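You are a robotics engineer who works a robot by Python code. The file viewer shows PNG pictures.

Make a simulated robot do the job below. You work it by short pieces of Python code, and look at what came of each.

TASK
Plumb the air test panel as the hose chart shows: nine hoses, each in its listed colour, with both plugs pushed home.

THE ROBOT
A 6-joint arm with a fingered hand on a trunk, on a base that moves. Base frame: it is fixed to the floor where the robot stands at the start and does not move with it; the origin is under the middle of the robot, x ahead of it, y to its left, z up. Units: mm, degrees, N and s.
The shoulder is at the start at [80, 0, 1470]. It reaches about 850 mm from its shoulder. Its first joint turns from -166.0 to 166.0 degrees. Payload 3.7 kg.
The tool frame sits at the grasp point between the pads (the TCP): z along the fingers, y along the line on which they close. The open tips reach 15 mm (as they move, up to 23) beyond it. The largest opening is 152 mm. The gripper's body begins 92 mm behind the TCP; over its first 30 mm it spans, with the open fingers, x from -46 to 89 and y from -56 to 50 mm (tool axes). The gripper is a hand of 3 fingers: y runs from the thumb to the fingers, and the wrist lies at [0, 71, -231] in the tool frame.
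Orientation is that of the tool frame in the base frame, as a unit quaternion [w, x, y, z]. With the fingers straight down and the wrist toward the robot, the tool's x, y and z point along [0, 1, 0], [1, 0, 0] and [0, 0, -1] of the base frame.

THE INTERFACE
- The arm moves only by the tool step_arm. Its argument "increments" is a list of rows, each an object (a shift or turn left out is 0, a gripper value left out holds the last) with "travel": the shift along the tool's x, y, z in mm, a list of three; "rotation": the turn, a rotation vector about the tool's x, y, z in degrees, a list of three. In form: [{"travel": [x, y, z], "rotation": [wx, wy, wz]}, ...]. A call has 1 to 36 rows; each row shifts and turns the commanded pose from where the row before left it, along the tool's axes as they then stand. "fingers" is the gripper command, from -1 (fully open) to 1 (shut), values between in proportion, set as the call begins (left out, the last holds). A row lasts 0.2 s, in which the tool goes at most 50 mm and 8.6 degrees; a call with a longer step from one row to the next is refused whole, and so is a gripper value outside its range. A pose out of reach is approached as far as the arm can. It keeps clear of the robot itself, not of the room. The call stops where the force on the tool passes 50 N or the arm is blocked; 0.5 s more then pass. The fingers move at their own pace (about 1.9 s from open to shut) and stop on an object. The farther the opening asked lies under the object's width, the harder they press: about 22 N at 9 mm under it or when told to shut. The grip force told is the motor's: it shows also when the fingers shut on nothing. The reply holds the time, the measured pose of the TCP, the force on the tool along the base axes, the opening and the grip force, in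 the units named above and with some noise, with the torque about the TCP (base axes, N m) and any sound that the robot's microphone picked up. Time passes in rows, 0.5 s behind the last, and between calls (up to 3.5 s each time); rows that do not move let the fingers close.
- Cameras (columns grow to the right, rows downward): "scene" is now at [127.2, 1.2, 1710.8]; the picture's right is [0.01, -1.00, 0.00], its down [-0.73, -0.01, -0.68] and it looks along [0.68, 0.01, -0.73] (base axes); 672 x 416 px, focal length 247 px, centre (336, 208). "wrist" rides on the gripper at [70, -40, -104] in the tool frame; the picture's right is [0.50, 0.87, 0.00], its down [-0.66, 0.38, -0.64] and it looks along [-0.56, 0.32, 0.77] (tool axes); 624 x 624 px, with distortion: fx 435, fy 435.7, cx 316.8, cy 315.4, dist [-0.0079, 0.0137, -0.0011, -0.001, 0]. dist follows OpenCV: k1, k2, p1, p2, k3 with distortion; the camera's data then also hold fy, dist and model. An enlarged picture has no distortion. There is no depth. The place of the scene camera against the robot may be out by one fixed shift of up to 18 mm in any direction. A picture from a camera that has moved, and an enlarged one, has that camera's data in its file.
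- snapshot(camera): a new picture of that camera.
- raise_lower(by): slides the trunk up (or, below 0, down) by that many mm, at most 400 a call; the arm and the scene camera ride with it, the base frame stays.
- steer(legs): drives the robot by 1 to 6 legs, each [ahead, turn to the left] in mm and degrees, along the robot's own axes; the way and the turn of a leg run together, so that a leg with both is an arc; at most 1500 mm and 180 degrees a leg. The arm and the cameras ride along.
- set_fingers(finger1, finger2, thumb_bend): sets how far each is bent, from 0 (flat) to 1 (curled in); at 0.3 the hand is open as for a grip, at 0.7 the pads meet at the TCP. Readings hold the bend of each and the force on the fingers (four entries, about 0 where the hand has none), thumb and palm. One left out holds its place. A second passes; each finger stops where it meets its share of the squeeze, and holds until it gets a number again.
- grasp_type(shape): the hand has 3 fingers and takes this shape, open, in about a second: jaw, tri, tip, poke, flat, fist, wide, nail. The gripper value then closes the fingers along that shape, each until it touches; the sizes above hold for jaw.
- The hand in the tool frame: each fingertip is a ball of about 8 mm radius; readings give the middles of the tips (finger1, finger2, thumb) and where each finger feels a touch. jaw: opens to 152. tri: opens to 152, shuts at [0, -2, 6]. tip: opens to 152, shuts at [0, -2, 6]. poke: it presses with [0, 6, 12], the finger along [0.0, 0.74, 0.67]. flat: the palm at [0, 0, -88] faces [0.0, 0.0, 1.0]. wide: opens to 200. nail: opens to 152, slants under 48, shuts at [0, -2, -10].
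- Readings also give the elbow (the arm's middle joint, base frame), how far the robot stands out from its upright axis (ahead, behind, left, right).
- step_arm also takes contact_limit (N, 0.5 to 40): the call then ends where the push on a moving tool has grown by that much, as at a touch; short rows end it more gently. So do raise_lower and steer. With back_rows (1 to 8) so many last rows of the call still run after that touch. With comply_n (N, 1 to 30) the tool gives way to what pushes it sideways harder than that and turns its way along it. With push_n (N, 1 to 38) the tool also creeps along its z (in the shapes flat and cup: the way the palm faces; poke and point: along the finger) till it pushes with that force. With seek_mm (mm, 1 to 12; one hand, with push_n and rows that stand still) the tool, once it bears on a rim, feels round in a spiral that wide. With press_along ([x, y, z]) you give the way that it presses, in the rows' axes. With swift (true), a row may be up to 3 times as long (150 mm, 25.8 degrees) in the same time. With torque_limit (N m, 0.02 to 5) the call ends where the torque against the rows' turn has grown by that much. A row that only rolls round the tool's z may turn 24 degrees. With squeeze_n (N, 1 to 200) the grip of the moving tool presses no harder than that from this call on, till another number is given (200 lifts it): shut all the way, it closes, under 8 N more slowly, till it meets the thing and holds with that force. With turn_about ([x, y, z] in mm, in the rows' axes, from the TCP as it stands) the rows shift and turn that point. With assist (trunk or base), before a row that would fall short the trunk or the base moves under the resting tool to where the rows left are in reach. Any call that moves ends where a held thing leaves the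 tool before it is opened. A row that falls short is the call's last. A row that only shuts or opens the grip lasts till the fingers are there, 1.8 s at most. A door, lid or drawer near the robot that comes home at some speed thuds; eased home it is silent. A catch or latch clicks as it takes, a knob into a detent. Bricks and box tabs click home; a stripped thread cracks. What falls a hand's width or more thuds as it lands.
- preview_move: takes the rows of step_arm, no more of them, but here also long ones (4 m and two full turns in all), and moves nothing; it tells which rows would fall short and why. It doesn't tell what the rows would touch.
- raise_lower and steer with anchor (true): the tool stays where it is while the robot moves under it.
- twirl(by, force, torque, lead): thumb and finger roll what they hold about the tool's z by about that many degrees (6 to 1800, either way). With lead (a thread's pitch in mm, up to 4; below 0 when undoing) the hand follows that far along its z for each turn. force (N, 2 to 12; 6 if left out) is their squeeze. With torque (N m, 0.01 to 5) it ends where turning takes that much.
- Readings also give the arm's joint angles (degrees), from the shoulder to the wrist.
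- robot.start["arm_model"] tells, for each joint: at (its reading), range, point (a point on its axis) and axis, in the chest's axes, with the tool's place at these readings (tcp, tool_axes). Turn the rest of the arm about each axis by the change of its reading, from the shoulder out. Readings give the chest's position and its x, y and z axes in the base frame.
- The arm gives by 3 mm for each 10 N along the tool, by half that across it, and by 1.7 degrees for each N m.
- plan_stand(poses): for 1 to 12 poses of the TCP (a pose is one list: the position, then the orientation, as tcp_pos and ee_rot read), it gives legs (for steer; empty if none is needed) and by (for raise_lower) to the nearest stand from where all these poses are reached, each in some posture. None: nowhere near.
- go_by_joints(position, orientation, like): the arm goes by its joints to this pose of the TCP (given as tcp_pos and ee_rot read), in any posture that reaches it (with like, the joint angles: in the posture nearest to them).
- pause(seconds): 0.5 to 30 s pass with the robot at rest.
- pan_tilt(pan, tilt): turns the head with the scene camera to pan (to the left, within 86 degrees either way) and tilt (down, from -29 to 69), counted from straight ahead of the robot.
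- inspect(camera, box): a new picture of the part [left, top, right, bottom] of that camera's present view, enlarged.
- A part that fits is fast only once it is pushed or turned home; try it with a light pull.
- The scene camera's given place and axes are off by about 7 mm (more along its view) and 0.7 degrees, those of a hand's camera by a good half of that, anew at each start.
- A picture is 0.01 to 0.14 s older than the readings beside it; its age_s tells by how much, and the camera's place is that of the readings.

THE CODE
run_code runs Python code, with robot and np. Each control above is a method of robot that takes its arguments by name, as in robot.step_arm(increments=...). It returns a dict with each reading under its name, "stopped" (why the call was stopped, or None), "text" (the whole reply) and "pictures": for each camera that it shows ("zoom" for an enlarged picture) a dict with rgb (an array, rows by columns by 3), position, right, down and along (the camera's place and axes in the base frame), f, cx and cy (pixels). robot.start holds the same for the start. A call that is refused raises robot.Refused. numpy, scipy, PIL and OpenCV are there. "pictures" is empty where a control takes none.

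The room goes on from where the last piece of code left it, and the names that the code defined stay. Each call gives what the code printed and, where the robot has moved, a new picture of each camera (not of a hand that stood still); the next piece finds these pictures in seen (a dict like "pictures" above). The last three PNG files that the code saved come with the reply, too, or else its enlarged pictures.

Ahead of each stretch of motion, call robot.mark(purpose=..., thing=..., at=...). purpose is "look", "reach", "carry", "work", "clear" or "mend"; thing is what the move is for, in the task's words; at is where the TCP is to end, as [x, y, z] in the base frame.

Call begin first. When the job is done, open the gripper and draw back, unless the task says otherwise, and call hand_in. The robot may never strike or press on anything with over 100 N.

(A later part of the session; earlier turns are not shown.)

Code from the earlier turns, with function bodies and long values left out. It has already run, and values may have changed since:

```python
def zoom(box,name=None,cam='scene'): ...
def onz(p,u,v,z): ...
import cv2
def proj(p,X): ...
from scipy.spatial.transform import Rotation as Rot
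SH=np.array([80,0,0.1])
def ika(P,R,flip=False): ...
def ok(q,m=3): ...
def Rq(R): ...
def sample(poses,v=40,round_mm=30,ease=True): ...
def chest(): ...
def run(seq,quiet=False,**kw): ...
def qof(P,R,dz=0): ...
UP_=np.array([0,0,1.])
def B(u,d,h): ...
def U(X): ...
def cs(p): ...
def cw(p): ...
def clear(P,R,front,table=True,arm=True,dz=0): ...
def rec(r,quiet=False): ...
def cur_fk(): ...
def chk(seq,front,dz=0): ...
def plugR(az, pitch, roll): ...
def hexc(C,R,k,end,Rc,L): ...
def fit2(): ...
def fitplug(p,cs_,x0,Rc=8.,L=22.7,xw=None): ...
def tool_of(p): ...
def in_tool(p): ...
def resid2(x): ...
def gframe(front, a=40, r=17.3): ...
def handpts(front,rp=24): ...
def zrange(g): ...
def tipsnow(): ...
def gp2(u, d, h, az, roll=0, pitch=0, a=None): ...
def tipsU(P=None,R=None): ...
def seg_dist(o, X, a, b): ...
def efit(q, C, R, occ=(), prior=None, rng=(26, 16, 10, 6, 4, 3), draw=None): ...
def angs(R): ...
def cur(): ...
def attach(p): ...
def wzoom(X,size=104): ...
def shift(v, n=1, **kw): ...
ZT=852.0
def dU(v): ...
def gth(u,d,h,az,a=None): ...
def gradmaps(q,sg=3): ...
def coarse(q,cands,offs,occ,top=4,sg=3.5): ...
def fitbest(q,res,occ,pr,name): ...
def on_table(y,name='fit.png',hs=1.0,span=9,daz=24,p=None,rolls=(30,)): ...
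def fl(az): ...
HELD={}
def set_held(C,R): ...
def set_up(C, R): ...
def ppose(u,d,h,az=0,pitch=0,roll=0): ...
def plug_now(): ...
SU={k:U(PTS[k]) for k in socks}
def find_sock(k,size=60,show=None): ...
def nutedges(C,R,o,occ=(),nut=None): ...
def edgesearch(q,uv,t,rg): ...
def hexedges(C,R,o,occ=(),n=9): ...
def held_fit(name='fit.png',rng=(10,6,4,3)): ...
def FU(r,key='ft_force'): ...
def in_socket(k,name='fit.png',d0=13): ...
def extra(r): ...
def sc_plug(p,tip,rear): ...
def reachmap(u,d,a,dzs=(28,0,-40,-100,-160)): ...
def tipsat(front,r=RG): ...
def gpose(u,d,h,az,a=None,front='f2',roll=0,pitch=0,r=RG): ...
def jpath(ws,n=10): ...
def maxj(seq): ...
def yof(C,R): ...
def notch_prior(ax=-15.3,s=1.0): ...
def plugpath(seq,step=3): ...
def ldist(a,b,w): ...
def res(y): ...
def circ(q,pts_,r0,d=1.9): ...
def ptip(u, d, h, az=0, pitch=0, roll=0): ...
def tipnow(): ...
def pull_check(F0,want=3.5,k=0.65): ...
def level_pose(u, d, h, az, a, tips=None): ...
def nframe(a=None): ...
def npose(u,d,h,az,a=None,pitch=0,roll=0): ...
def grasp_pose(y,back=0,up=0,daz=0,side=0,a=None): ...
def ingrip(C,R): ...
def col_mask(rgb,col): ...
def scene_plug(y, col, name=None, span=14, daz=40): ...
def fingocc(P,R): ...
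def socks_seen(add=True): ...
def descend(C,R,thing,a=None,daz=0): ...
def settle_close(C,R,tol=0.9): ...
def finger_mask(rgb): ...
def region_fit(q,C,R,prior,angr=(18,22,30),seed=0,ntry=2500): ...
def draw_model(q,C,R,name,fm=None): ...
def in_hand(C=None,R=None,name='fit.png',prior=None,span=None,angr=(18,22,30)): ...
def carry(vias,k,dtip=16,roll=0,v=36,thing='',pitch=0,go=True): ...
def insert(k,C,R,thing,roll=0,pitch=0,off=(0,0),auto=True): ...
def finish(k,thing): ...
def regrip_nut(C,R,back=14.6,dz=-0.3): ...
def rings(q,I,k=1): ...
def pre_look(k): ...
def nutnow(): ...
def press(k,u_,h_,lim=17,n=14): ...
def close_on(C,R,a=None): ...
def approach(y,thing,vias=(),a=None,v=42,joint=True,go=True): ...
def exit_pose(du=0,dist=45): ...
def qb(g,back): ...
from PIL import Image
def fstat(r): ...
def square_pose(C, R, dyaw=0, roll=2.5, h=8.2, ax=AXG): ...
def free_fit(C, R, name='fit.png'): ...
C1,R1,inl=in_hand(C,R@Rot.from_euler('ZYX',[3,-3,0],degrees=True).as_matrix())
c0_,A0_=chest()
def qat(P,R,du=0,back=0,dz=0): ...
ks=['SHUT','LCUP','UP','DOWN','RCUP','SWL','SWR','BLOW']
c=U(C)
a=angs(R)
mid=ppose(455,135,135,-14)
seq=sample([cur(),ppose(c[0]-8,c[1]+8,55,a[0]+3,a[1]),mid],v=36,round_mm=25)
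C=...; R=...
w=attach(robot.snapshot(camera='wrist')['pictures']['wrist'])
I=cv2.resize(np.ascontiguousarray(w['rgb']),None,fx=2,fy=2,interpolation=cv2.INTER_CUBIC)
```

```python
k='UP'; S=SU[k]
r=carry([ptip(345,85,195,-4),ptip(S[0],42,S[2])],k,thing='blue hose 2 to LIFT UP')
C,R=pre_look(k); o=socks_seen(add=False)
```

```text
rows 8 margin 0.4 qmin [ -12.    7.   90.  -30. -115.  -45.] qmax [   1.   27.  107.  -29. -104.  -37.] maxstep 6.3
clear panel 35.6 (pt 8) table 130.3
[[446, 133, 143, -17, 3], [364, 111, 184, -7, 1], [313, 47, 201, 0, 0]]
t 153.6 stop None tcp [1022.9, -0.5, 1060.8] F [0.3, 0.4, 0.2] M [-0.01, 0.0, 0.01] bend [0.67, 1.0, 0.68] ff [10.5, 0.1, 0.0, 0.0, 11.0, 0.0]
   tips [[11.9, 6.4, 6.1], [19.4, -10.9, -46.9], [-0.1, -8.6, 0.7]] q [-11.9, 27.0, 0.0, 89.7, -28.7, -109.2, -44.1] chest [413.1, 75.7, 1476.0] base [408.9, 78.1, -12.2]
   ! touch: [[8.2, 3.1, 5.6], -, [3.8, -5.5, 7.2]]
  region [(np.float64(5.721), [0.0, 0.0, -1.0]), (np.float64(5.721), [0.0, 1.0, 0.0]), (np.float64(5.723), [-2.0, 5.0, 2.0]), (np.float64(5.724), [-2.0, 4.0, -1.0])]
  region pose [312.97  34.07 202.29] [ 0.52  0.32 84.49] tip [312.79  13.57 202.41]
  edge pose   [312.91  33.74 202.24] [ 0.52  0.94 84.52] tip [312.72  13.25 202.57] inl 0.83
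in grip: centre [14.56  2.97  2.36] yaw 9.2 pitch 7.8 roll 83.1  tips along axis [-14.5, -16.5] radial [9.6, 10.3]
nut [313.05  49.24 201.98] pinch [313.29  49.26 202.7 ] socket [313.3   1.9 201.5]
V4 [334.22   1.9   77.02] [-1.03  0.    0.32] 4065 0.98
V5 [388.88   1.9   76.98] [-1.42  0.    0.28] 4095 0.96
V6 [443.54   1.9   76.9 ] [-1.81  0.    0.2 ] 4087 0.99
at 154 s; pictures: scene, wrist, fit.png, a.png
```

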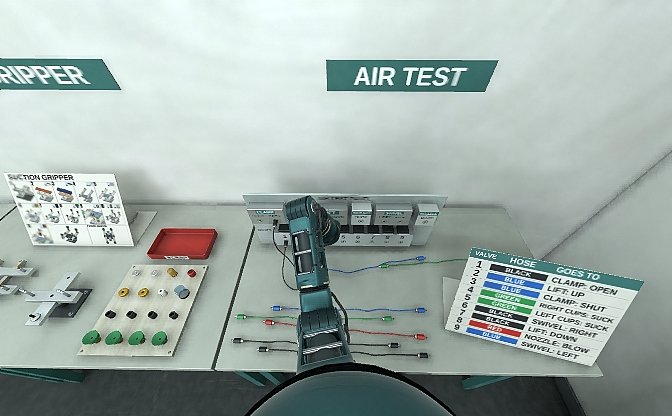

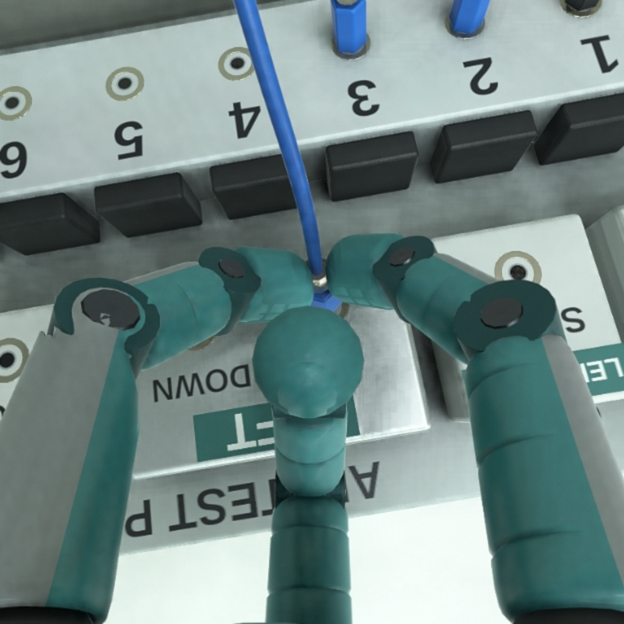

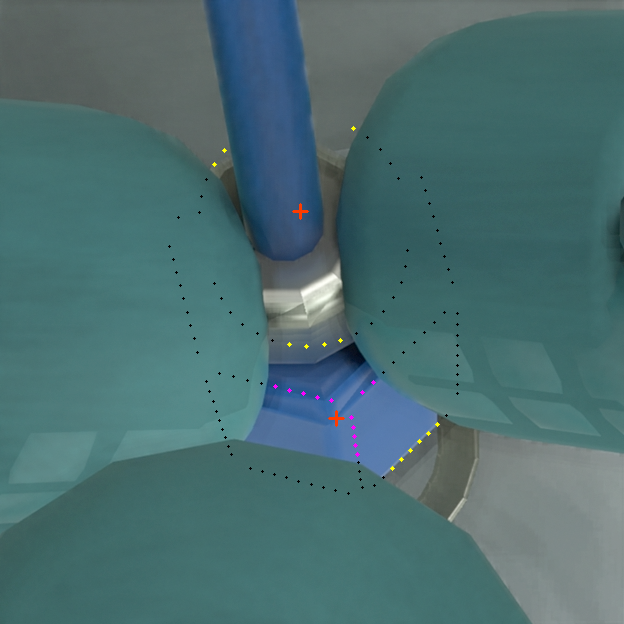

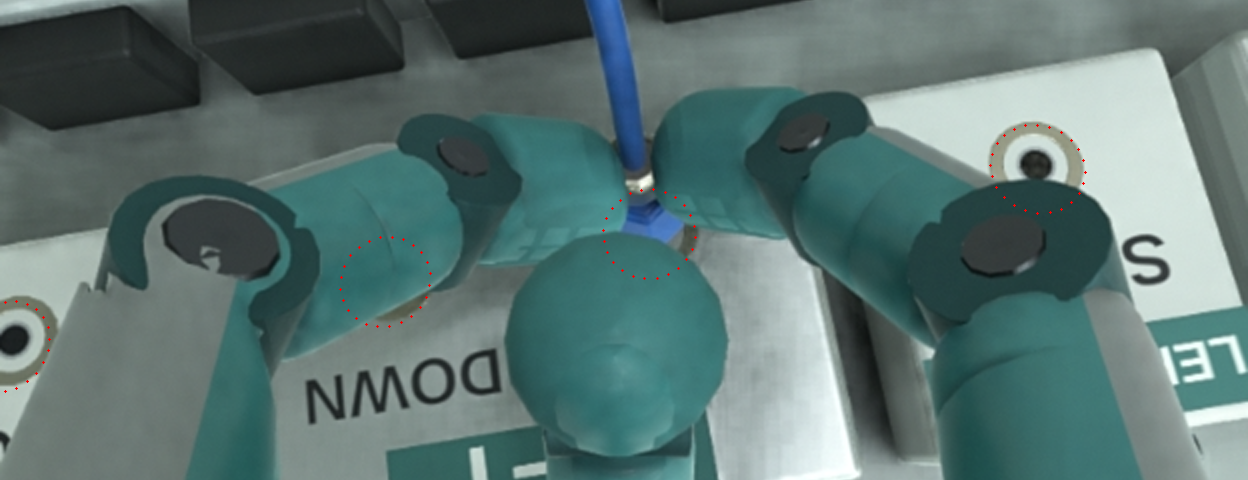

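```python
C,R=plug_now(); print(U(C),angs(R),tipnow(),nutnow())
SU['UP']=np.array([312.6,1.9,201.2])
done=insert('UP',C,R,'press blue hose 2 home in LIFT UP')
print(done)
if done: finish('UP','blue hose 2 in LIFT UP')
```

```text
[314.06  33.81 202.81] [ 0.13  0.07 85.47] [314.01  13.31 202.84] [314.1   49.31 202.79]
end clearance (np.float64(11.393422392732887), 8) [ -11.55   30.59   83.09  -28.23 -106.59  -42.86]
STOPPED stopped in row 10: the force on the tool changed by as much as was asked; the commanded pose now lies on the row's line, as far along as the tool got
fed: F [ 0.61 -0.03 -0.5 ] tip [312.4   -1.23 199.58] socket [312.6   1.9 201.2] None
nut [312.43  34.77 199.67] corr 0.2 1.2
STOPPED stopped in row 14: the force on the tool changed by as much as was asked; the commanded pose now lies on the row's line, as far along as the tool got
pressed: F [-1.03  5.46 -0.4 ] nut [311.53  27.19 201.82] heard snap ff [9.1, 0.1, 0.0, 0.0, 6.6, 0.0]
True
pull [-0.05 -1.21 -0.42] ff [9.8, 0.1, 0.0, 0.0, 11.0, 0.1] tips [[300.6, 28.4, 201.1], [320.4, 30.3, 203.9]] None
[[18.4, 10.9, 5.9], [19.4, -10.9, -46.9], [-0.2, -19.0, -0.3]] None
in socket [312.08  12.8  201.49] [-0.16  0.8  23.32] inl 0.92 sc 0.65 pin at face [-0.49  0.    0.45]
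at 163 s; pictures: scene, wrist, a.png
```

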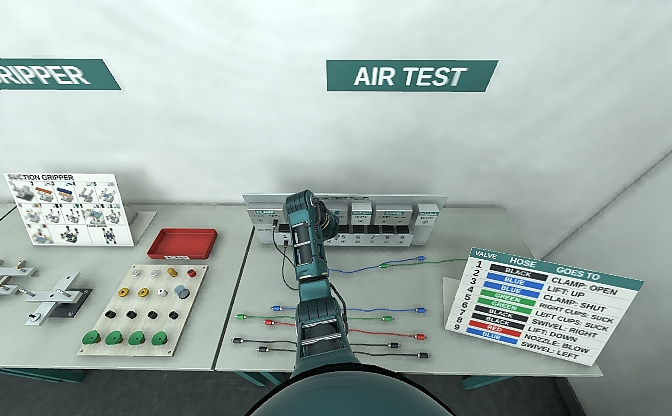

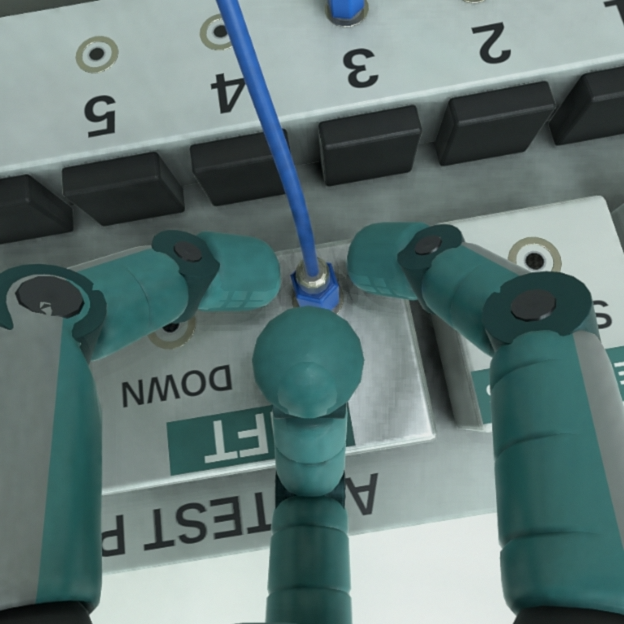

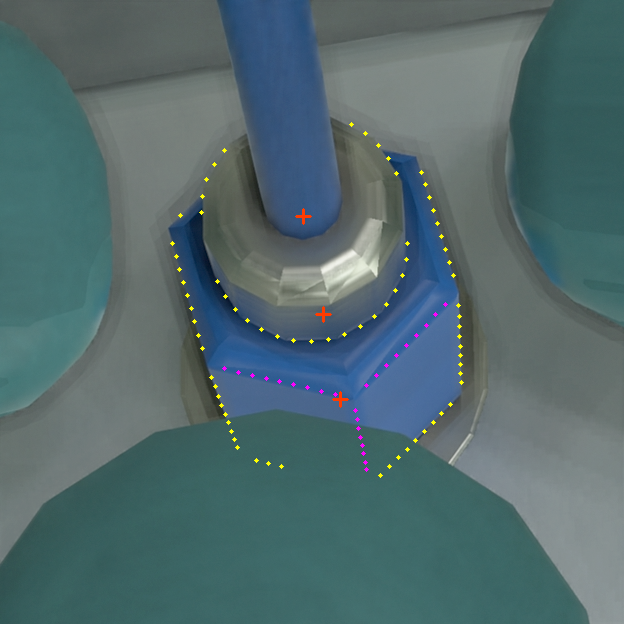

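```python
p=zoom([225,185,475,375],'s.png')
p2=zoom([320,235,480,300],'b.png')
yB=scene_plug([698,29,-84],'blue'); yD=scene_plug([547,65,96],'green')
```

```text
scene plug [698.42  28.46 -84.  ] score 1.02
scene plug [547.22  64.68  96.  ] score 1.03
at 163 s; pictures: s.png, b.png
```

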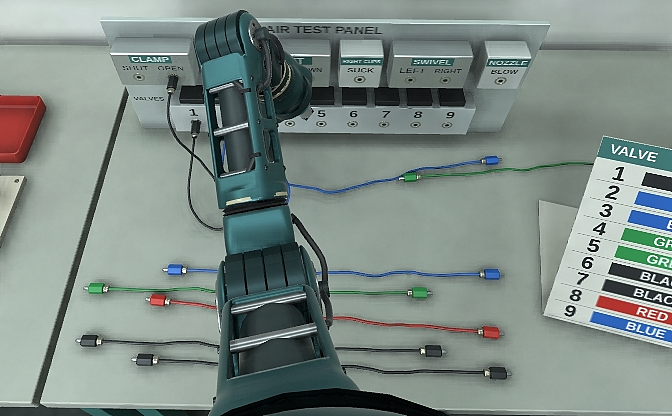

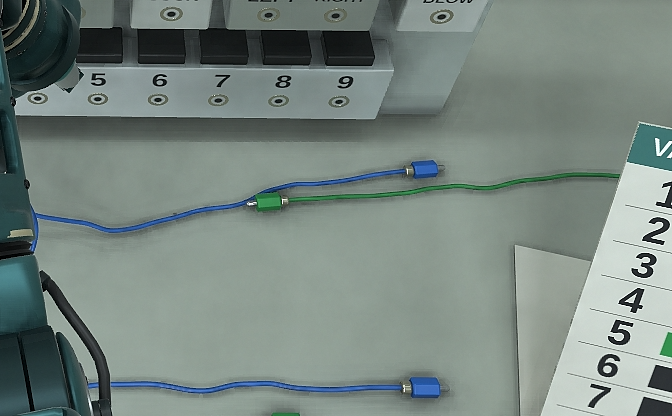

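```python
def scan(u,d,azs,a=None):
    for az in azs:
        g=grasp_pose([u,d,az],a=a); z=[dz for dz in range(-400,10,10) if ok(qof(*g,dz),2)]
        if z:
            cl=clear(*g,'f2',dz=z[-1]); print(az,'trunk',z[0],z[-1],'clear %.0f pt %d'%cl[0],qof(*g,z[-1]).round())
        else: print(az,'none',None if qof(*g,0) is None else qof(*g,0).round())
print('B-R'); scan(698,28,[-84,-70,-60,-50,-40,-30])
print('B-R swept'); scan(660,80,[-70,-60,-50,-40,-30,-20])
print('D-L'); scan(547,65,[96,85,75,60,50,40])
print('E-L'); scan(48,260,[90,75,60,45]); print('E-R'); scan(538,260,[-90,-75,-60])
print('F-R'); scan(654,232,[-90,-75,-60]); print('F-L'); scan(157,232,[90,75,60,45])
```

```text
B-R
-84 trunk -280 -230 clear -26 pt 98 [  18.   63.   22.  -29. -100.   13.]
-70 trunk -280 -150 clear 9 pt 21 [ 19.  54.  25. -31. -86.   3.]
-60 trunk -290 -110 clear 22 pt 21 [ 21.  50.  24. -33. -76.  -4.]
-50 trunk -320 -80 clear 24 pt 31 [ 23.  49.  18. -35. -64. -11.]
-40 trunk -350 -70 clear 10 pt 34 [ 26.  44.  28. -33. -61. -24.]
-30 trunk -380 -60 clear -5 pt 34 [ 29.  43.  27. -31. -53. -35.]
B-R swept
-70 trunk -200 -50 clear 61 pt 21 [ 17.  42.  27. -31. -79.  10.]
-60 trunk -220 -20 clear 63 pt 26 [ 19.  40.  22. -35. -67.   4.]
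-50 trunk -250 0 clear 58 pt 27 [ 21.  39.  21. -37. -58.  -3.]
-40 trunk -280 0 clear 48 pt 34 [ 24.  32.  35. -35. -57. -19.]
-30 trunk -310 0 clear 33 pt 34 [ 28.  29.  39. -32. -52. -33.]
-20 trunk -330 0 clear 19 pt 34 [ 31.  29.  40. -27. -46. -48.]
D-L
96 none None
85 trunk -400 -270 clear -5 pt 87 [  33.   62.   34.   29.  -84. -170.]
75 trunk -400 -180 clear 10 pt 98 [  34.   55.   29.   29.  -69. -168.]
60 trunk -400 -100 clear 19 pt 99 [  34.   47.   27.   27.  -54. -158.]
50 trunk -400 -60 clear 31 pt 99 [  34.   43.   26.   24.  -45. -149.]
40 trunk -400 -30 clear 47 pt 99 [  33.   39.   29.   19.  -39. -137.]
E-L
90 trunk -300 0 clear 182 pt 87 [ -30.   12.   68.    7.  -48. -114.]
75 trunk -290 0 clear 207 pt 34 [-35.   7.  75.  -7. -50. -89.]
60 trunk -270 0 clear 227 pt 34 [-41.   4.  78. -19. -56. -63.]
45 trunk -240 0 clear 249 pt 34 [-49.   4.  78. -28. -65. -40.]
E-R
-90 trunk -40 0 clear 191 pt 98 [   3.    8.   73.  -22. -104.   34.]
-75 trunk -60 0 clear 189 pt 8 [  3.   1.  82. -27. -99.  19.]
-60 trunk -110 0 clear 185 pt 26 [  6.  -5.  88. -31. -91.   3.]
F-R
-90 trunk -90 0 clear 77 pt 8 [ 20.  18.  58. -27. -93.  21.]
-75 trunk -130 0 clear 73 pt 8 [ 22.  11.  69. -31. -88.   4.]
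-60 trunk -180 0 clear 69 pt 26 [ 27.   5.  76. -32. -79. -13.]
F-L
90 trunk -280 0 clear 154 pt 87 [ -12.    9.   72.   18.  -53. -137.]
75 trunk -280 0 clear 179 pt 34 [ -15.    3.   80.    7.  -51. -114.]
60 trunk -270 0 clear 199 pt 34 [-21.  -2.  85.  -7. -52. -88.]
45 trunk -250 0 clear 221 pt 34 [-28.  -4.  88. -20. -57. -62.]
at 163 s; pictures: none, as the robot has not moved
```

```python
def hose_line(p,col,us,dr=(0,400),h=3):
    q=cs(p); M=col_mask(p['rgb'],col); out=[]
    for u_ in us:
        ds=np.arange(dr[0],dr[1],.5); uv=proj(q,np.array([B(u_,d_,h) for d_ in ds]))
        inb=(uv[:,0]>0)&(uv[:,0]<M.shape[1]-1)&(uv[:,1]>0)&(uv[:,1]<M.shape[0]-1)
        m=np.zeros(len(ds),bool); m[inb]=M[uv[inb,1].round().astype(int),uv[inb,0].round().astype(int)]
        from scipy.ndimage import label
        lb,n=label(m); out.append((u_,[round(float(ds[lb==i].mean()),1) for i in range(1,n+1)]))
    return out
print('blue',hose_line(p2,'blue',range(360,700,20),(0,150)))
print('green',hose_line(p2,'green',range(560,900,20),(0,150)))
for az in(-70,-60,-55,-50,-40,-30):
    f,l=fl(az); th=np.array([635,49,8.3]); mid=th+l*18
    g=level_pose(*mid,az,43); z=zrange(g); print(az,mid,z,None if z is None else clear(*g,'f2',dz=z[1])[0],None if z is None else clear(g[0]+dU((-8,8,30)),g[1],'f2',dz=z[1])[0])
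```

```text
blue [(360, [83.2]), (380, [85.8]), (400, [92.8]), (420, [90.2]), (440, [84.8]), (460, [78.8]), (480, [72.2]), (500, [68.5]), (520, [64.8]), (540, []), (560, [47.0]), (580, [42.5]), (600, [41.2]), (620, [38.8]), (640, [34.2]), (660, [30.8]), (680, [27.2])]
green [(560, [60.0]), (580, [58.2]), (600, [56.8]), (620, [55.5]), (640, [54.2]), (660, [52.8]), (680, [50.2]), (700, [46.0]), (720, [43.2]), (740, [43.5]), (760, [43.8]), (780, [38.2]), (800, [35.2]), (820, [32.0]), (840, [29.2]), (860, [29.0]), (880, [29.8])]
-70 [628.84  32.09   8.3 ] (-230, -130) (np.float64(5.776145027758382), 21) (np.float64(12.696322049107494), 21)
-60 [626.    33.41   8.3 ] (-240, -90) (np.float64(16.855490112497257), 21) (np.float64(17.77236454779777), 14)
-55 [624.68  34.26   8.3 ] (-250, -80) (np.float64(22.733384919860598), 21) (np.float64(19.97531415725221), 14)
-50 [623.43  35.21   8.3 ] (-250, -60) (np.float64(27.191837905472774), 18) (np.float64(21.76216379000175), 13)
-40 [621.21  37.43   8.3 ] (-250, -40) (np.float64(30.844919389813413), 8) (np.float64(25.75809436612913), 13)
-30 [619.41  40.     8.3 ] (-250, -30) (np.float64(31.863155058047937), 8) (np.float64(30.462904637535672), 13)
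at 163 s; pictures: none, as the robot has not moved
```

```python
az=-57; f,l=fl(az); th=np.array([655,42.5,8.3]); mid=th+l*18
gl=level_pose(*mid,az,43); DZ=-115
hv=(gl[0]+dU((-8,14,26-DZ)),gl[1])
via=npose(470,115,215,-25)
ws=[cur(),exit_pose(15)]+jpath([exit_pose(15),via,hv],6)[1:]
seq=sample(ws,v=44,round_mm=25); okk=chk(seq,'f2')
print([ (round(clear(hv[0]+UP_*z,hv[1],'f2',dz=z)[0][0],1)) for z in range(0,DZ-1,-23)],qof(*gl,DZ),clear(*gl,'f2',dz=DZ))
print([U(s_[0]).round().astype(int).tolist() for s_ in seq[::2]])
if okk:
    robot.mark(purpose='reach',thing='free plug of blue hose 3',at=[float(x) for x in gl[0]])
    r=run(seq)
    if not r['stopped']:
        r=rec(robot.raise_lower(by=DZ)); print(tipsU())
```

```text
rows 11 margin 0.1 qmin [ -11.   15.   54.  -32. -115.  -49.] qmax [ 17.  39. 109. -29. -93. -12.] maxstep 12.7
clear panel 22.2 (pt 13) table 140.5
[np.float64(22.2), np.float64(17.2), np.float64(17.2), np.float64(17.2), np.float64(17.2), np.float64(19.4)] [ 17.21  45.35  34.77 -31.87 -81.97  -5.74] ((np.float64(14.008706126891248), 21), np.float64(-0.4864262440885341))
[[319, 39, 219], [377, 73, 235], [456, 105, 224], [527, 73, 197], [602, 43, 169], [643, 40, 158]]
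t 165.6 stop None tcp [960.7, -321.6, 1008.2] F [-0.6, 0.0, -0.1] M [-0.02, 0.0, -0.02] bend [0.63, 1.0, 0.61] ff [0.0, 0.0, 0.0, 0.0, 0.0, 0.0]
   tips [[18.4, 10.9, 5.9], [19.4, -10.9, -46.9], [-0.2, -19.0, -0.3]] q [16.9, 39.1, 0.0, 52.6, -31.3, -91.9, -11.7] chest [412.1, 75.3, 1477.2] base [408.9, 78.1, -12.2]
t 167.6 stop None tcp [960.6, -322.6, 892.9] F [-0.2, -0.7, 0.4] M [-0.01, 0.03, 0.02] bend [0.63, 1.0, 0.61] ff [0.0, 0.0, 0.0, 0.0, 0.1, 0.0]
   tips [[18.4, 10.9, 5.9], [19.4, -10.9, -46.9], [-0.2, -19.0, -0.3]] q [16.9, 39.0, 0.0, 52.7, -31.3, -91.9, -11.7] chest [413.4, 75.6, 1362.7] base [408.9, 78.1, -12.2]
[[627.95  23.93  32.33]
 [647.53  53.84  32.25]]
at 168 s; pictures: scene, wrist
```

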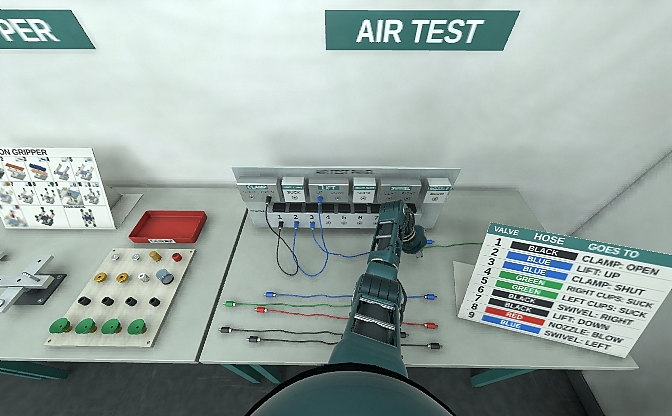

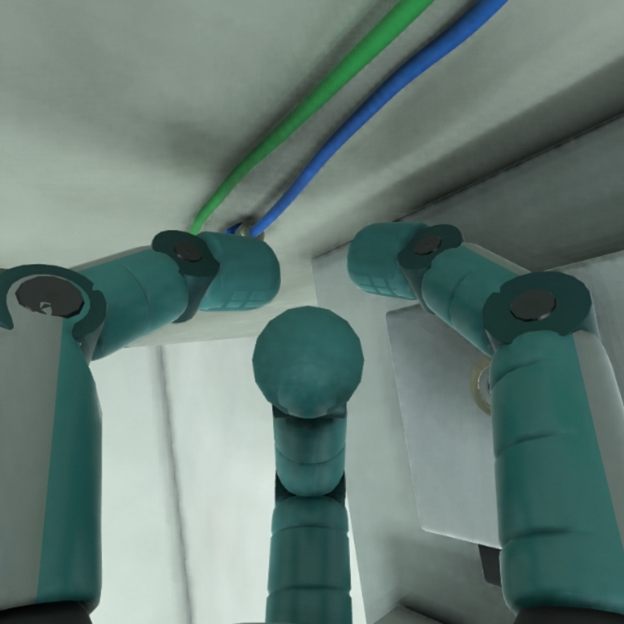

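```python
def whose(col,us,dr=(0,150),h=3):
    w=attach(robot.snapshot(camera='wrist')['pictures']['wrist']); q=cw(w); M=col_mask(w['rgb'],col); out=[]
    from scipy.ndimage import label
    for u_ in us:
        ds=np.arange(dr[0],dr[1],.3); X=np.array([B(u_,d_,h) for d_ in ds]); uv=proj(q,X)
        inb=(uv[:,0]>0)&(uv[:,0]<623)&(uv[:,1]>0)&(uv[:,1]<623)&((X-q['position'])@q['along']>20)
        m=np.zeros(len(ds),bool); m[inb]=M[uv[inb,1].round().astype(int),uv[inb,0].round().astype(int)]
        lb,n=label(m); out.append((u_,[round(float(ds[lb==i].mean()),1) for i in range(1,n+1) if (lb==i).sum()>5]))
    return out
for h in(2.5,5):
    print(h,'blue',whose('blue',range(600,690,15),h=h)); print(h,'green',whose('green',range(600,690,15),h=h))
```

```text
2.5 blue [(600, [42.6]), (615, [40.0]), (630, [37.2]), (645, [33.0]), (660, [28.9]), (675, [25.8])]
2.5 green [(600, [56.2]), (615, [55.6]), (630, [55.2]), (645, [55.4]), (660, [53.9]), (675, [52.2])]
5 blue [(600, [45.5]), (615, [43.0]), (630, [39.6]), (645, [35.5]), (660, [31.6]), (675, [28.8])]
5 green [(600, [59.1]), (615, [58.3]), (630, [58.0]), (645, [57.9]), (660, [56.1]), (675, [54.4])]
at 168 s; pictures: none, as the robot has not moved
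```

```python
th=np.array([655,43.5,8.4]); mid=th+l*18; gl=level_pose(*mid,az,43)
g2=level_pose(mid[0]-3,mid[1]+60,8.3,-52,43)
seq=sample([cur(),(gl[0]+UP_*9,gl[1]),gl],v=14,round_mm=4)+sample([gl,g2],v=14)
if chk(seq,'f2'):
    robot.mark(purpose='work',thing='draw the blue and green hoses clear of the panel',at=[float(x) for x in g2[0]])
    r=run(seq,quiet=True); print(FU(r),r['finger forces'],tipsU().round(1).tolist())
    zoom([320,235,500,320],'b.png')
```

```text
rows 11 margin 23.7 qmin [ 17.  27.  36. -32. -91. -21.] qmax [ 20.  45.  69. -31. -83.  -6.] maxstep 6.7
clear panel 13.8 (pt 17) table -0.5
[-0.2  -0.88  1.4 ] [0.0, 0.0, 0.1, 0.0, 0.1, 0.0] [[630.8, 75.5, 8.5], [652.0, 102.9, 9.8]]
at 170 s; pictures: scene, wrist, b.png
```

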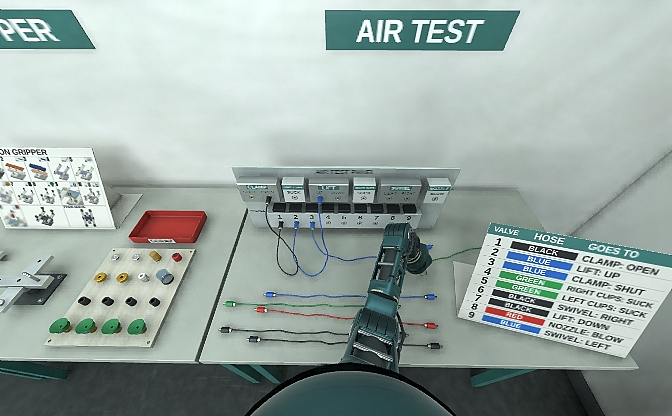

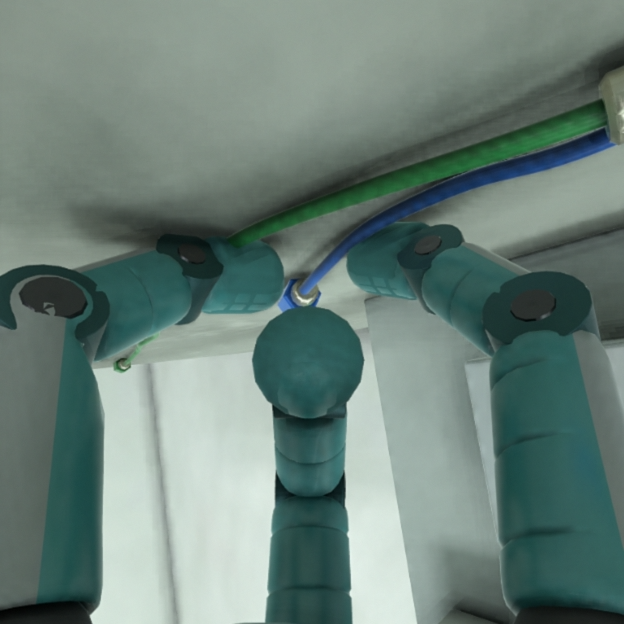

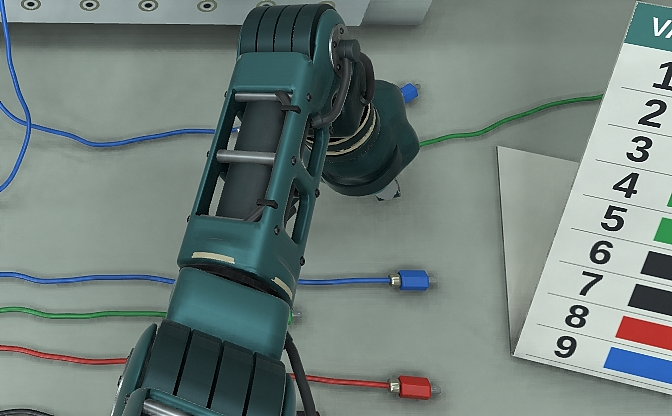

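```python
w=attach(robot.snapshot(camera='wrist')['pictures']['wrist']); X=U(onz(cw(w),302,294,ZT+8)); print('nut rear',X)
pz=zoom([400,235,456,270],'b.png'); 
M=col_mask(pz['rgb'],'blue'); yy,xx=np.nonzero(M); print(U(onz(cs(pz),xx.mean(),yy.mean(),ZT+10)))
f,l=fl(-55); y0=X+f*18
C,R,p=on_table([y0[0],y0[1],-55],span=9,daz=18,rolls=(20,30,40)); ingrip(C,R)
```

```text
nut rear [687.36  55.32   8.  ]
[694.83  57.29  10.  ]
plug [692.38  59.64   8.4 ] [-63.19  -0.11  30.49] inliers 0.79 score 0.46
in grip: centre [54.5  -6.72 -1.53] yaw -9.7 pitch 0.0 roll 30.1  tips along axis [-62.1, -55.6] radial [13.6, 20.5]
at 170 s; pictures: b.png, fit.png
```

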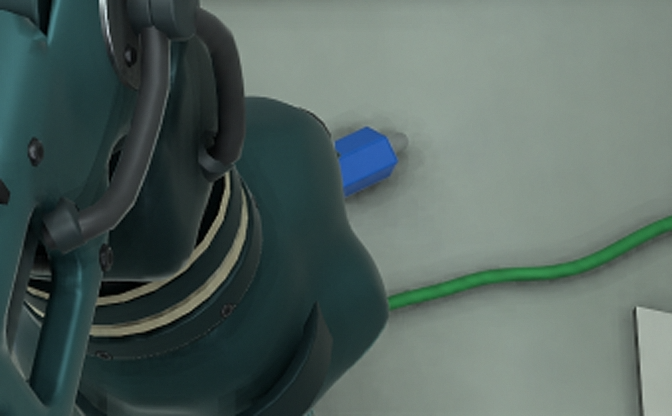

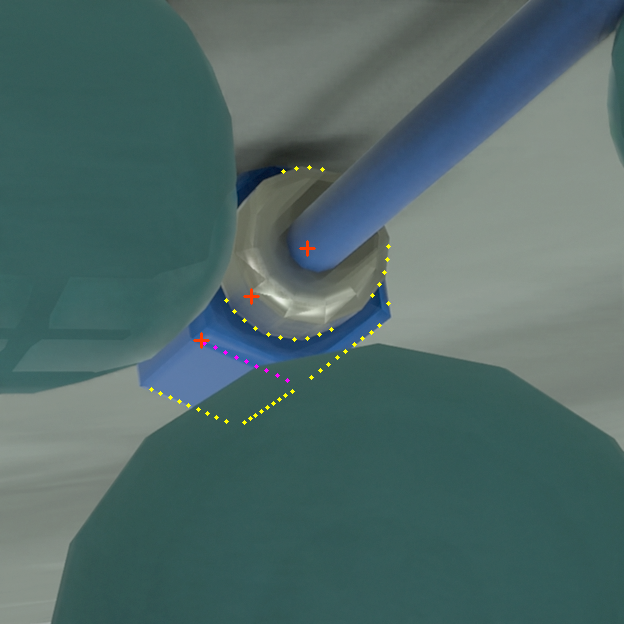

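```python
y=[*U(C)[:2],angs(R)[0]]; y[2]=-64
g=grasp_pose(y,back=3,up=1.0); print(qof(*g),clear(*g,'f2'))
seq=sample([cur(),g],v=16)
if chk(seq,'f2'):
    robot.mark(purpose='reach',thing='free plug of blue hose 3',at=[float(x) for x in g[0]])
    r=run(seq,quiet=True); print(FU(r),r['finger forces'],tipsU().round(1).tolist())
    C,R,p=on_table(y,span=6,daz=15,rolls=(20,30,40)); ingrip(C,R)
```

```text
[ 20.83  38.26  49.09 -31.63 -89.48  -7.67] ((np.float64(36.902389619806215), 26), np.float64(1.0748261583270278))
rows 6 margin 23.3 qmin [ 20.  28.  49. -32. -92. -19.] qmax [ 21.  38.  68. -31. -89.  -8.] maxstep 5.0
clear panel 36.9 (pt 26) table -0.3
[-1.    1.04  1.3 ] [0.0, 0.1, 0.0, 0.0, 0.1, 0.1] [[665.3, 51.9, 9.8], [681.2, 84.0, 10.3]]
plug [694.78  60.67   7.99] [-71.52  -0.14  29.13] inliers 0.91 score 0.76
in grip: centre [18.14 -3.67 -3.61] yaw -7.7 pitch -0.4 roll 29.1  tips along axis [-25.2, -20.2] radial [17.7, 17.9]
at 172 s; pictures: scene, wrist, fit.png
```

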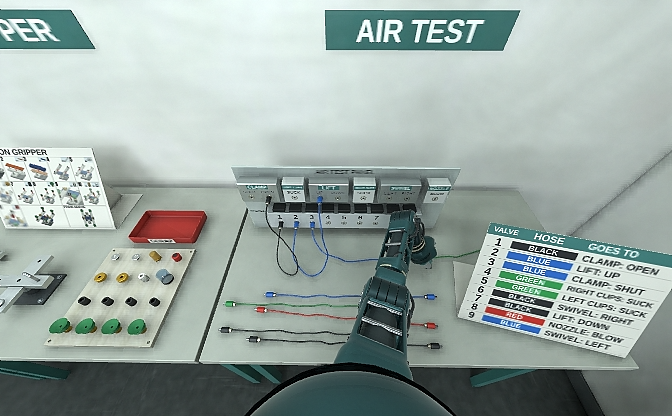

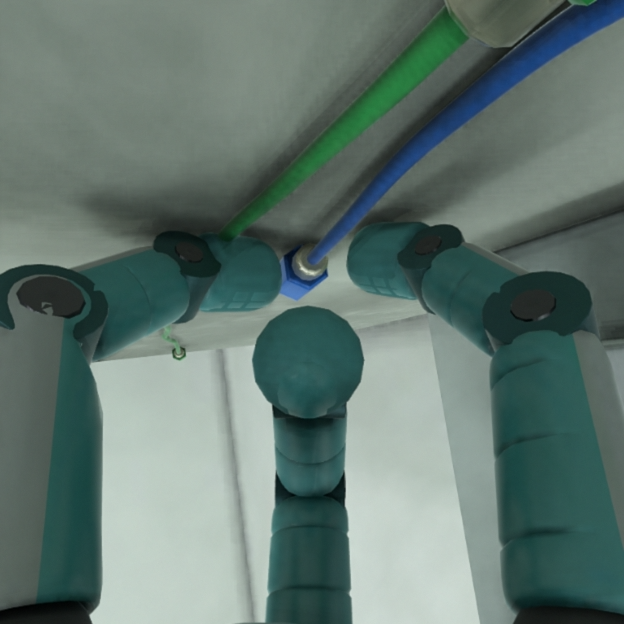

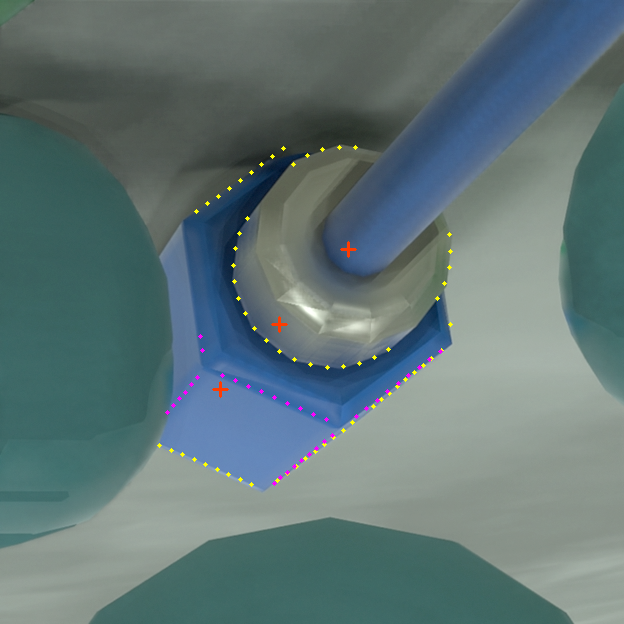

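```python
def close2(C,R,dyaw=0,ax=14.4,fit=True):
    r=rec(robot.set_fingers(finger1=0.65,thumb_bend=0.635),quiet=True)
    g=square_pose(C,R,dyaw=dyaw,roll=1.5,h=U(C)[2]-0.4,ax=ax); q_=qof(*g)
    print('trim',U(g[0])-U(cur()[0]),q_.round(),'clear %.0f'%clear(*g,'f2')[0][0])
    assert ok(q_,1)
    r=run(sample([cur(),g],v=6,ease=False),quiet=True); P,Rt=cur(); e=g[0]-P
    print(FU(r),r['finger forces'],'tips',[(plugR(angs(R)[0],0,0).T@(P+Rt@t-C)).round(1).tolist() for t in tipsnow()])
    t=np.mean([plugR(angs(R)[0],0,0).T@(P+Rt@t-C) for t in tipsnow()],axis=0)
    if t[2]>0.8 or t[0]<-17.8:
        f=plugR(angs(R)[0],0,0)[:,0]; r=run([(P-UP_*(t[2]+0.2)+f*(-16.2-t[0]),Rt)],quiet=True); P,Rt=cur()
        print('  again',FU(r),'tips',[(plugR(angs(R)[0],0,0).T@(P+Rt@t-C)).round(1).tolist() for t in tipsnow()])
    r=rec(robot.set_fingers(finger1=0.76,thumb_bend=0.67),quiet=True); fstat(r)
    if min(r['finger forces'][0],r['finger forces'][4])<9.5:
        r=rec(robot.set_fingers(finger1=0.76,thumb_bend=0.675),quiet=True); fstat(r)
    P,Rt=cur(); c,G=nframe(); R0=Rt@G@Rot.from_euler('ZYX',[8,-5,angs(R)[2]],degrees=True).as_matrix()
    C,R,inl=in_hand(C,R0); P,Rt=cur(); print('pinch mid in plug frame',R.T@(P+Rt@np.mean(tipsnow(),axis=0)-C))
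    set_held(C,R); set_up(C,R); return C,R,inl
print([ (az,None if qof(*grasp_pose([694.8,60.7,az])) is None else qof(*grasp_pose([694.8,60.7,az])).round().tolist()) for az in(-66,-69,-72)])
C,R,inl=close2(C,R,dyaw=2)
```

```text
[(-66, [21.0, 40.0, 45.0, -32.0, -89.0, -5.0]), (-69, [20.0, 42.0, 41.0, -31.0, -89.0, -1.0]), (-72, [20.0, 44.0, 37.0, -31.0, -89.0, 3.0])]
trim [ 4.22  0.22 -3.21] [ 21.  41.  43. -30. -89.  -1.] clear 36
[ 0.01 -0.41  2.  ] [0.7, 0.1, 0.0, 0.1, 0.1, 0.1] tips [[-18.5, 14.3, 0.0], [-17.9, -14.1, 1.7]]
  again [-2.28 -0.1   5.7 ] tips [[-16.4, 10.9, -0.0], [-17.1, -15.9, 1.5]]
[-0.99  0.21  3.47] [13.6, 0.1, 0.0, 0.1, 12.1, 0.0] [0.67, 1.0, 0.67] [12.2  7.3  4.7] [ 0.  -8.9  0.8] diff [12.2 16.2  3.9] [[677.6, 57.2, 9.2], [686.2, 75.9, 10.3]]
  region [(np.float64(5.025), [0.0, -1.0, -6.0]), (np.float64(5.034), [-0.0, -2.0, -6.0]), (np.float64(5.034), [2.0, 4.0, -6.0]), (np.float64(5.036), [1.0, -0.0, 52.0])]
  region pose [696.02  59.96  11.44] [-61.91   5.91  24.44] tip [714.01  50.36  13.55]
  edge pose   [695.87  60.11  11.55] [-61.51   5.99  24.08] tip [713.79  50.38  13.69] inl 0.79
in grip: centre [14.17  1.7   3.28] yaw 8.1 pitch 6.0 roll 22.8  tips along axis [-14.8, -16.1] radial [11.3, 9.3]
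pinch mid in plug frame [-15.45   0.82  -0.56]
at 176 s; pictures: scene, wrist, fit.png
```

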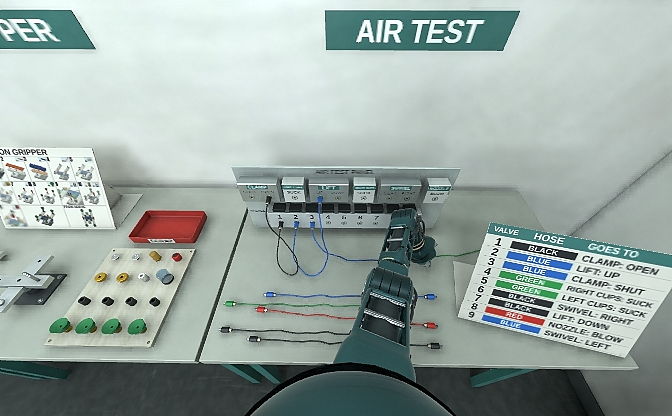

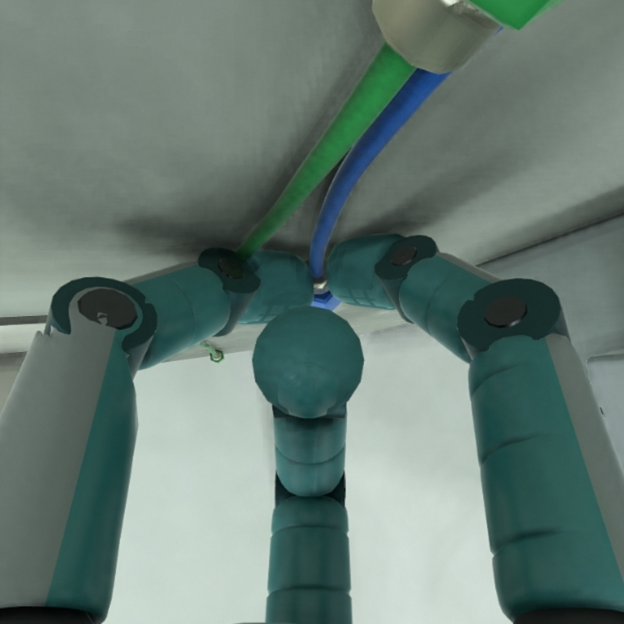

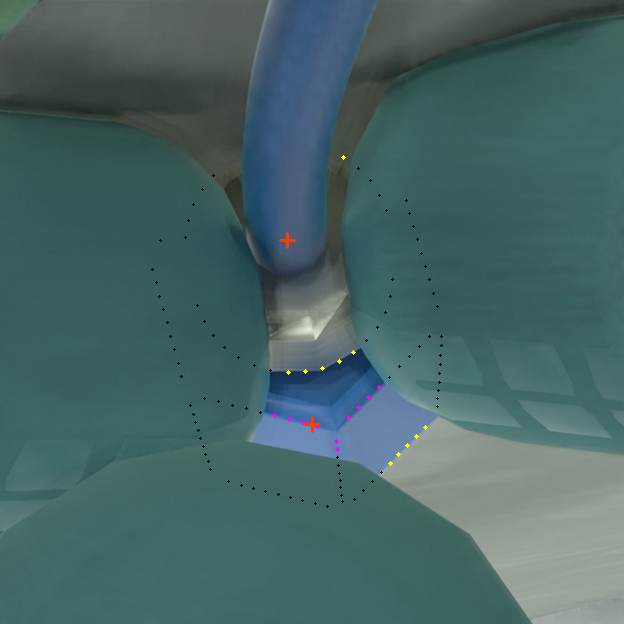

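```python
k='SHUT'; S=SU[k]
robot.mark(purpose='carry',thing='blue hose 3 to CLAMP SHUT',at=[float(x) for x in ptip(S[0],16,S[2])[0]])
print([round(clear(cur()[0]+UP_*z,cur()[1],'f2',dz=z)[0][0],1) for z in range(0,116,23)])
r=rec(robot.raise_lower(by=114)); print(U(plug_now()[0]))
C,R,inl=in_hand()
r=carry([ppose(520,135,170,-32),ppose(330,150,185,-10),ptip(150,75,198,0),ptip(S[0],36,S[2])],k,thing='blue hose 3 to CLAMP SHUT',go=False)
zoom([225,205,485,385],'s.png')
```

```text
[np.float64(33.3), np.float64(33.3), np.float64(38.6), np.float64(43.4), np.float64(43.5), np.float64(44.6)]
t 178.2 stop None tcp [922.3, -357.4, 978.7] F [0.4, 0.3, -0.1] M [-0.02, 0.0, 0.0] bend [0.67, 1.0, 0.68] ff [10.5, 0.0, 0.0, 0.0, 11.2, 0.1]
   tips [[12.8, 6.4, 5.1], [19.4, -10.9, -46.9], [0.3, -8.4, -0.3]] q [20.8, 41.9, 0.0, 40.8, -30.4, -87.7, -0.2] chest [413.7, 74.4, 1476.7] base [408.9, 78.1, -12.2]
   ! touch: [[9.1, 3.7, 6.2], -, [4.7, -5.0, 6.0]]
[696.71  58.85 122.75]
  region [(np.float64(5.15), [-1.0, -2.0, -1.0]), (np.float64(5.164), [0.0, 0.0, 0.0]), (np.float64(5.167), [-1.0, -2.0, 59.0]), (np.float64(5.174), [3.0, 4.0, 1.0])]
  region pose [695.56  59.64 123.25] [-62.66   7.22  22.92] tip [713.62  50.29 125.83]
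  edge pose   [696.35  59.66 123.55] [-64.7    8.81  22.66] tip [714.66  51.01 126.69] inl 0.61
in grip: centre [13.54  1.08  4.1 ] yaw 5.0 pitch 8.9 roll 21.4  tips along axis [-15.5, -15.6] radial [10.8, 9.3]
rows 20 margin -5.4 qmin [ -37.    9.   50.  -32. -120.  -36.] qmax [ 20.  43. 113. -28. -92.  -4.] maxstep 13.3
clear panel 36.1 (pt 8) table 112.4
[[684, 64, 126, -59, 6], [593, 103, 150, -44, 2], [493, 137, 172, -29, 0], [383, 146, 181, -16, 0], [277, 134, 189, -7, 0], [173, 103, 196, -1, 0], [97, 48, 202, 0, 0]]
at 178 s; pictures: scene, wrist, fit.png, s.png
```

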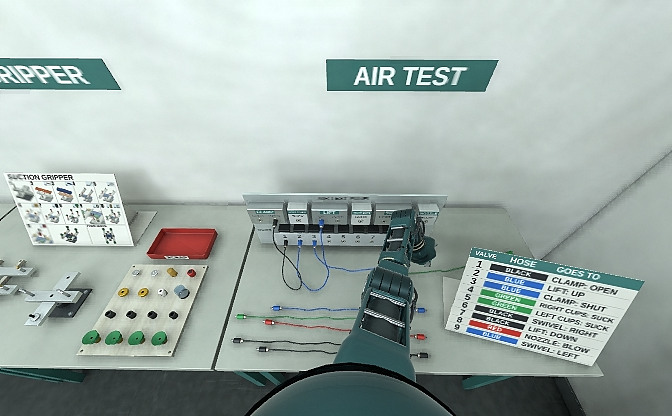

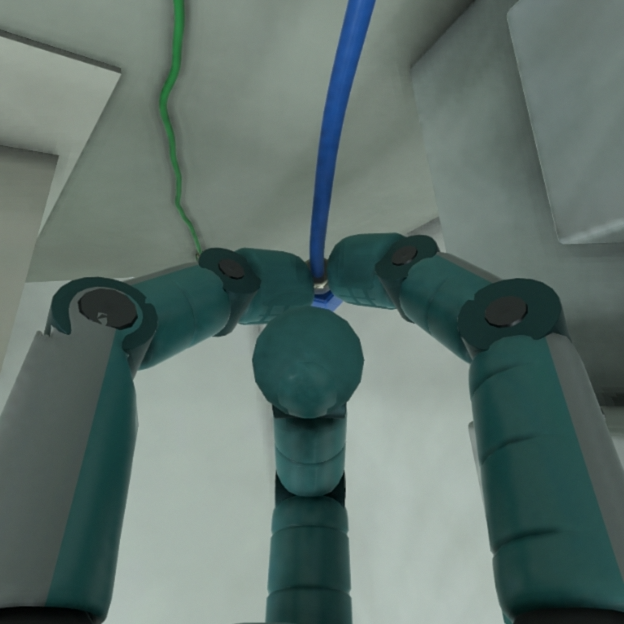

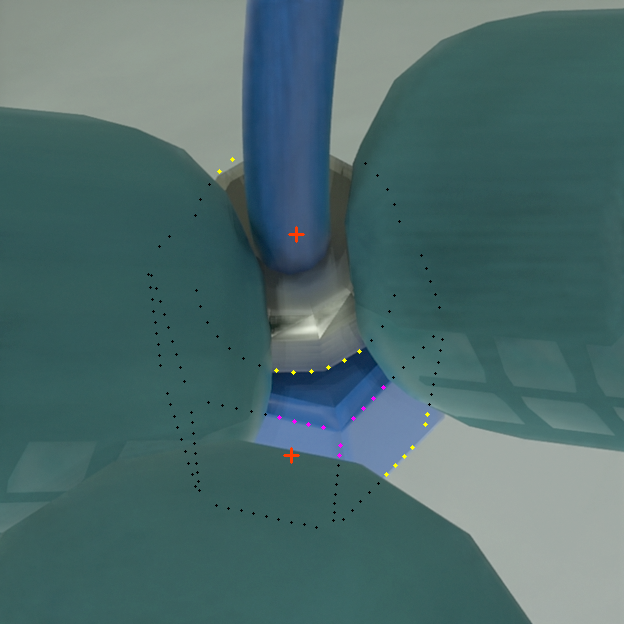

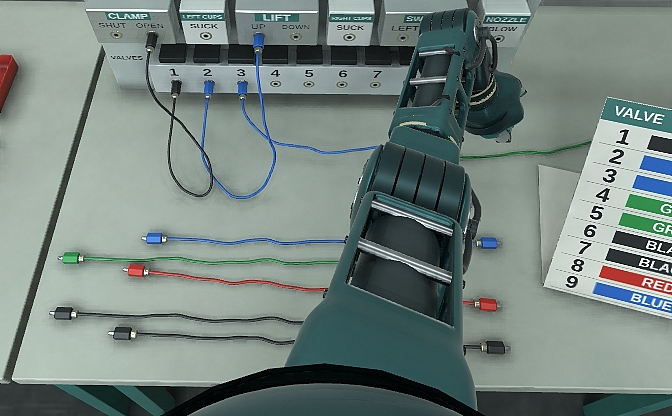

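```python
vias=[ppose(520,135,160,-32,8),ppose(330,150,175,-8,13),ptip(135,100,195,0,8),ptip(S[0]+2,42,S[2],0,1)]
r=carry(vias,k,thing='blue hose 3 to CLAMP SHUT')
if r is not None:
    C,R=pre_look(k); o=socks_seen(add=False); print('held',U(plug_now()[0]),angs(plug_now()[1]))
```

```text
rows 21 margin 2.4 qmin [ -40.   -0.   50.  -36. -113.  -28.] qmax [ 20.  43. 115. -28. -91.  -4.] maxstep 13.5
clear panel 36.1 (pt 8) table 111.4
[[684, 64, 125, -59, 6], [595, 102, 144, -45, 7], [497, 137, 162, -29, 9], [390, 145, 170, -16, 11], [285, 143, 179, -6, 12], [182, 127, 188, -2, 9], [105, 70, 200, 0, 2]]
t 182.9 stop None tcp [1070.0, 210.9, 1060.5] F [-0.4, -0.6, -0.3] M [0.01, 0.0, 0.02] bend [0.67, 1.0, 0.68] ff [10.4, 0.1, 0.0, 0.1, 10.9, 0.0]
   tips [[12.8, 6.4, 5.1], [19.4, -10.9, -46.9], [0.3, -8.4, -0.3]] q [-36.0, 43.2, 0.0, 59.1, -28.4, -106.9, -16.0] chest [413.7, 74.7, 1476.7] base [408.9, 78.1, -12.2]
   ! touch: [[8.4, 3.1, 5.9], -, [4.9, -5.4, 7.1]]
  region [(np.float64(5.615), [1.0, -4.0, -2.0]), (np.float64(5.619), [1.0, -3.0, -62.0]), (np.float64(5.619), [1.0, -4.0, -4.0]), (np.float64(5.63), [2.0, -1.0, -1.0])]
  region pose [ 97.6   36.11 205.07] [-0.85  3.56 22.44] tip [ 97.91  15.65 206.34]
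  edge pose   [ 97.38  35.55 204.77] [ 0.04  2.72 23.12] tip [ 97.36  15.07 205.75] inl 0.93
in grip: centre [13.39  2.01  4.31] yaw 8.4 pitch 8.9 roll 22.0  tips along axis [-14.8, -16.1] radial [10.9, 9.2]
nut [ 97.39  51.03 204.04] pinch [ 96.65  50.98 203.53] socket [ 97.12   1.9  201.95]
held [ 97.78  34.94 203.67] [-0.25 -0.15 23.96]
at 183 s; pictures: scene, wrist, fit.png, a.png
```

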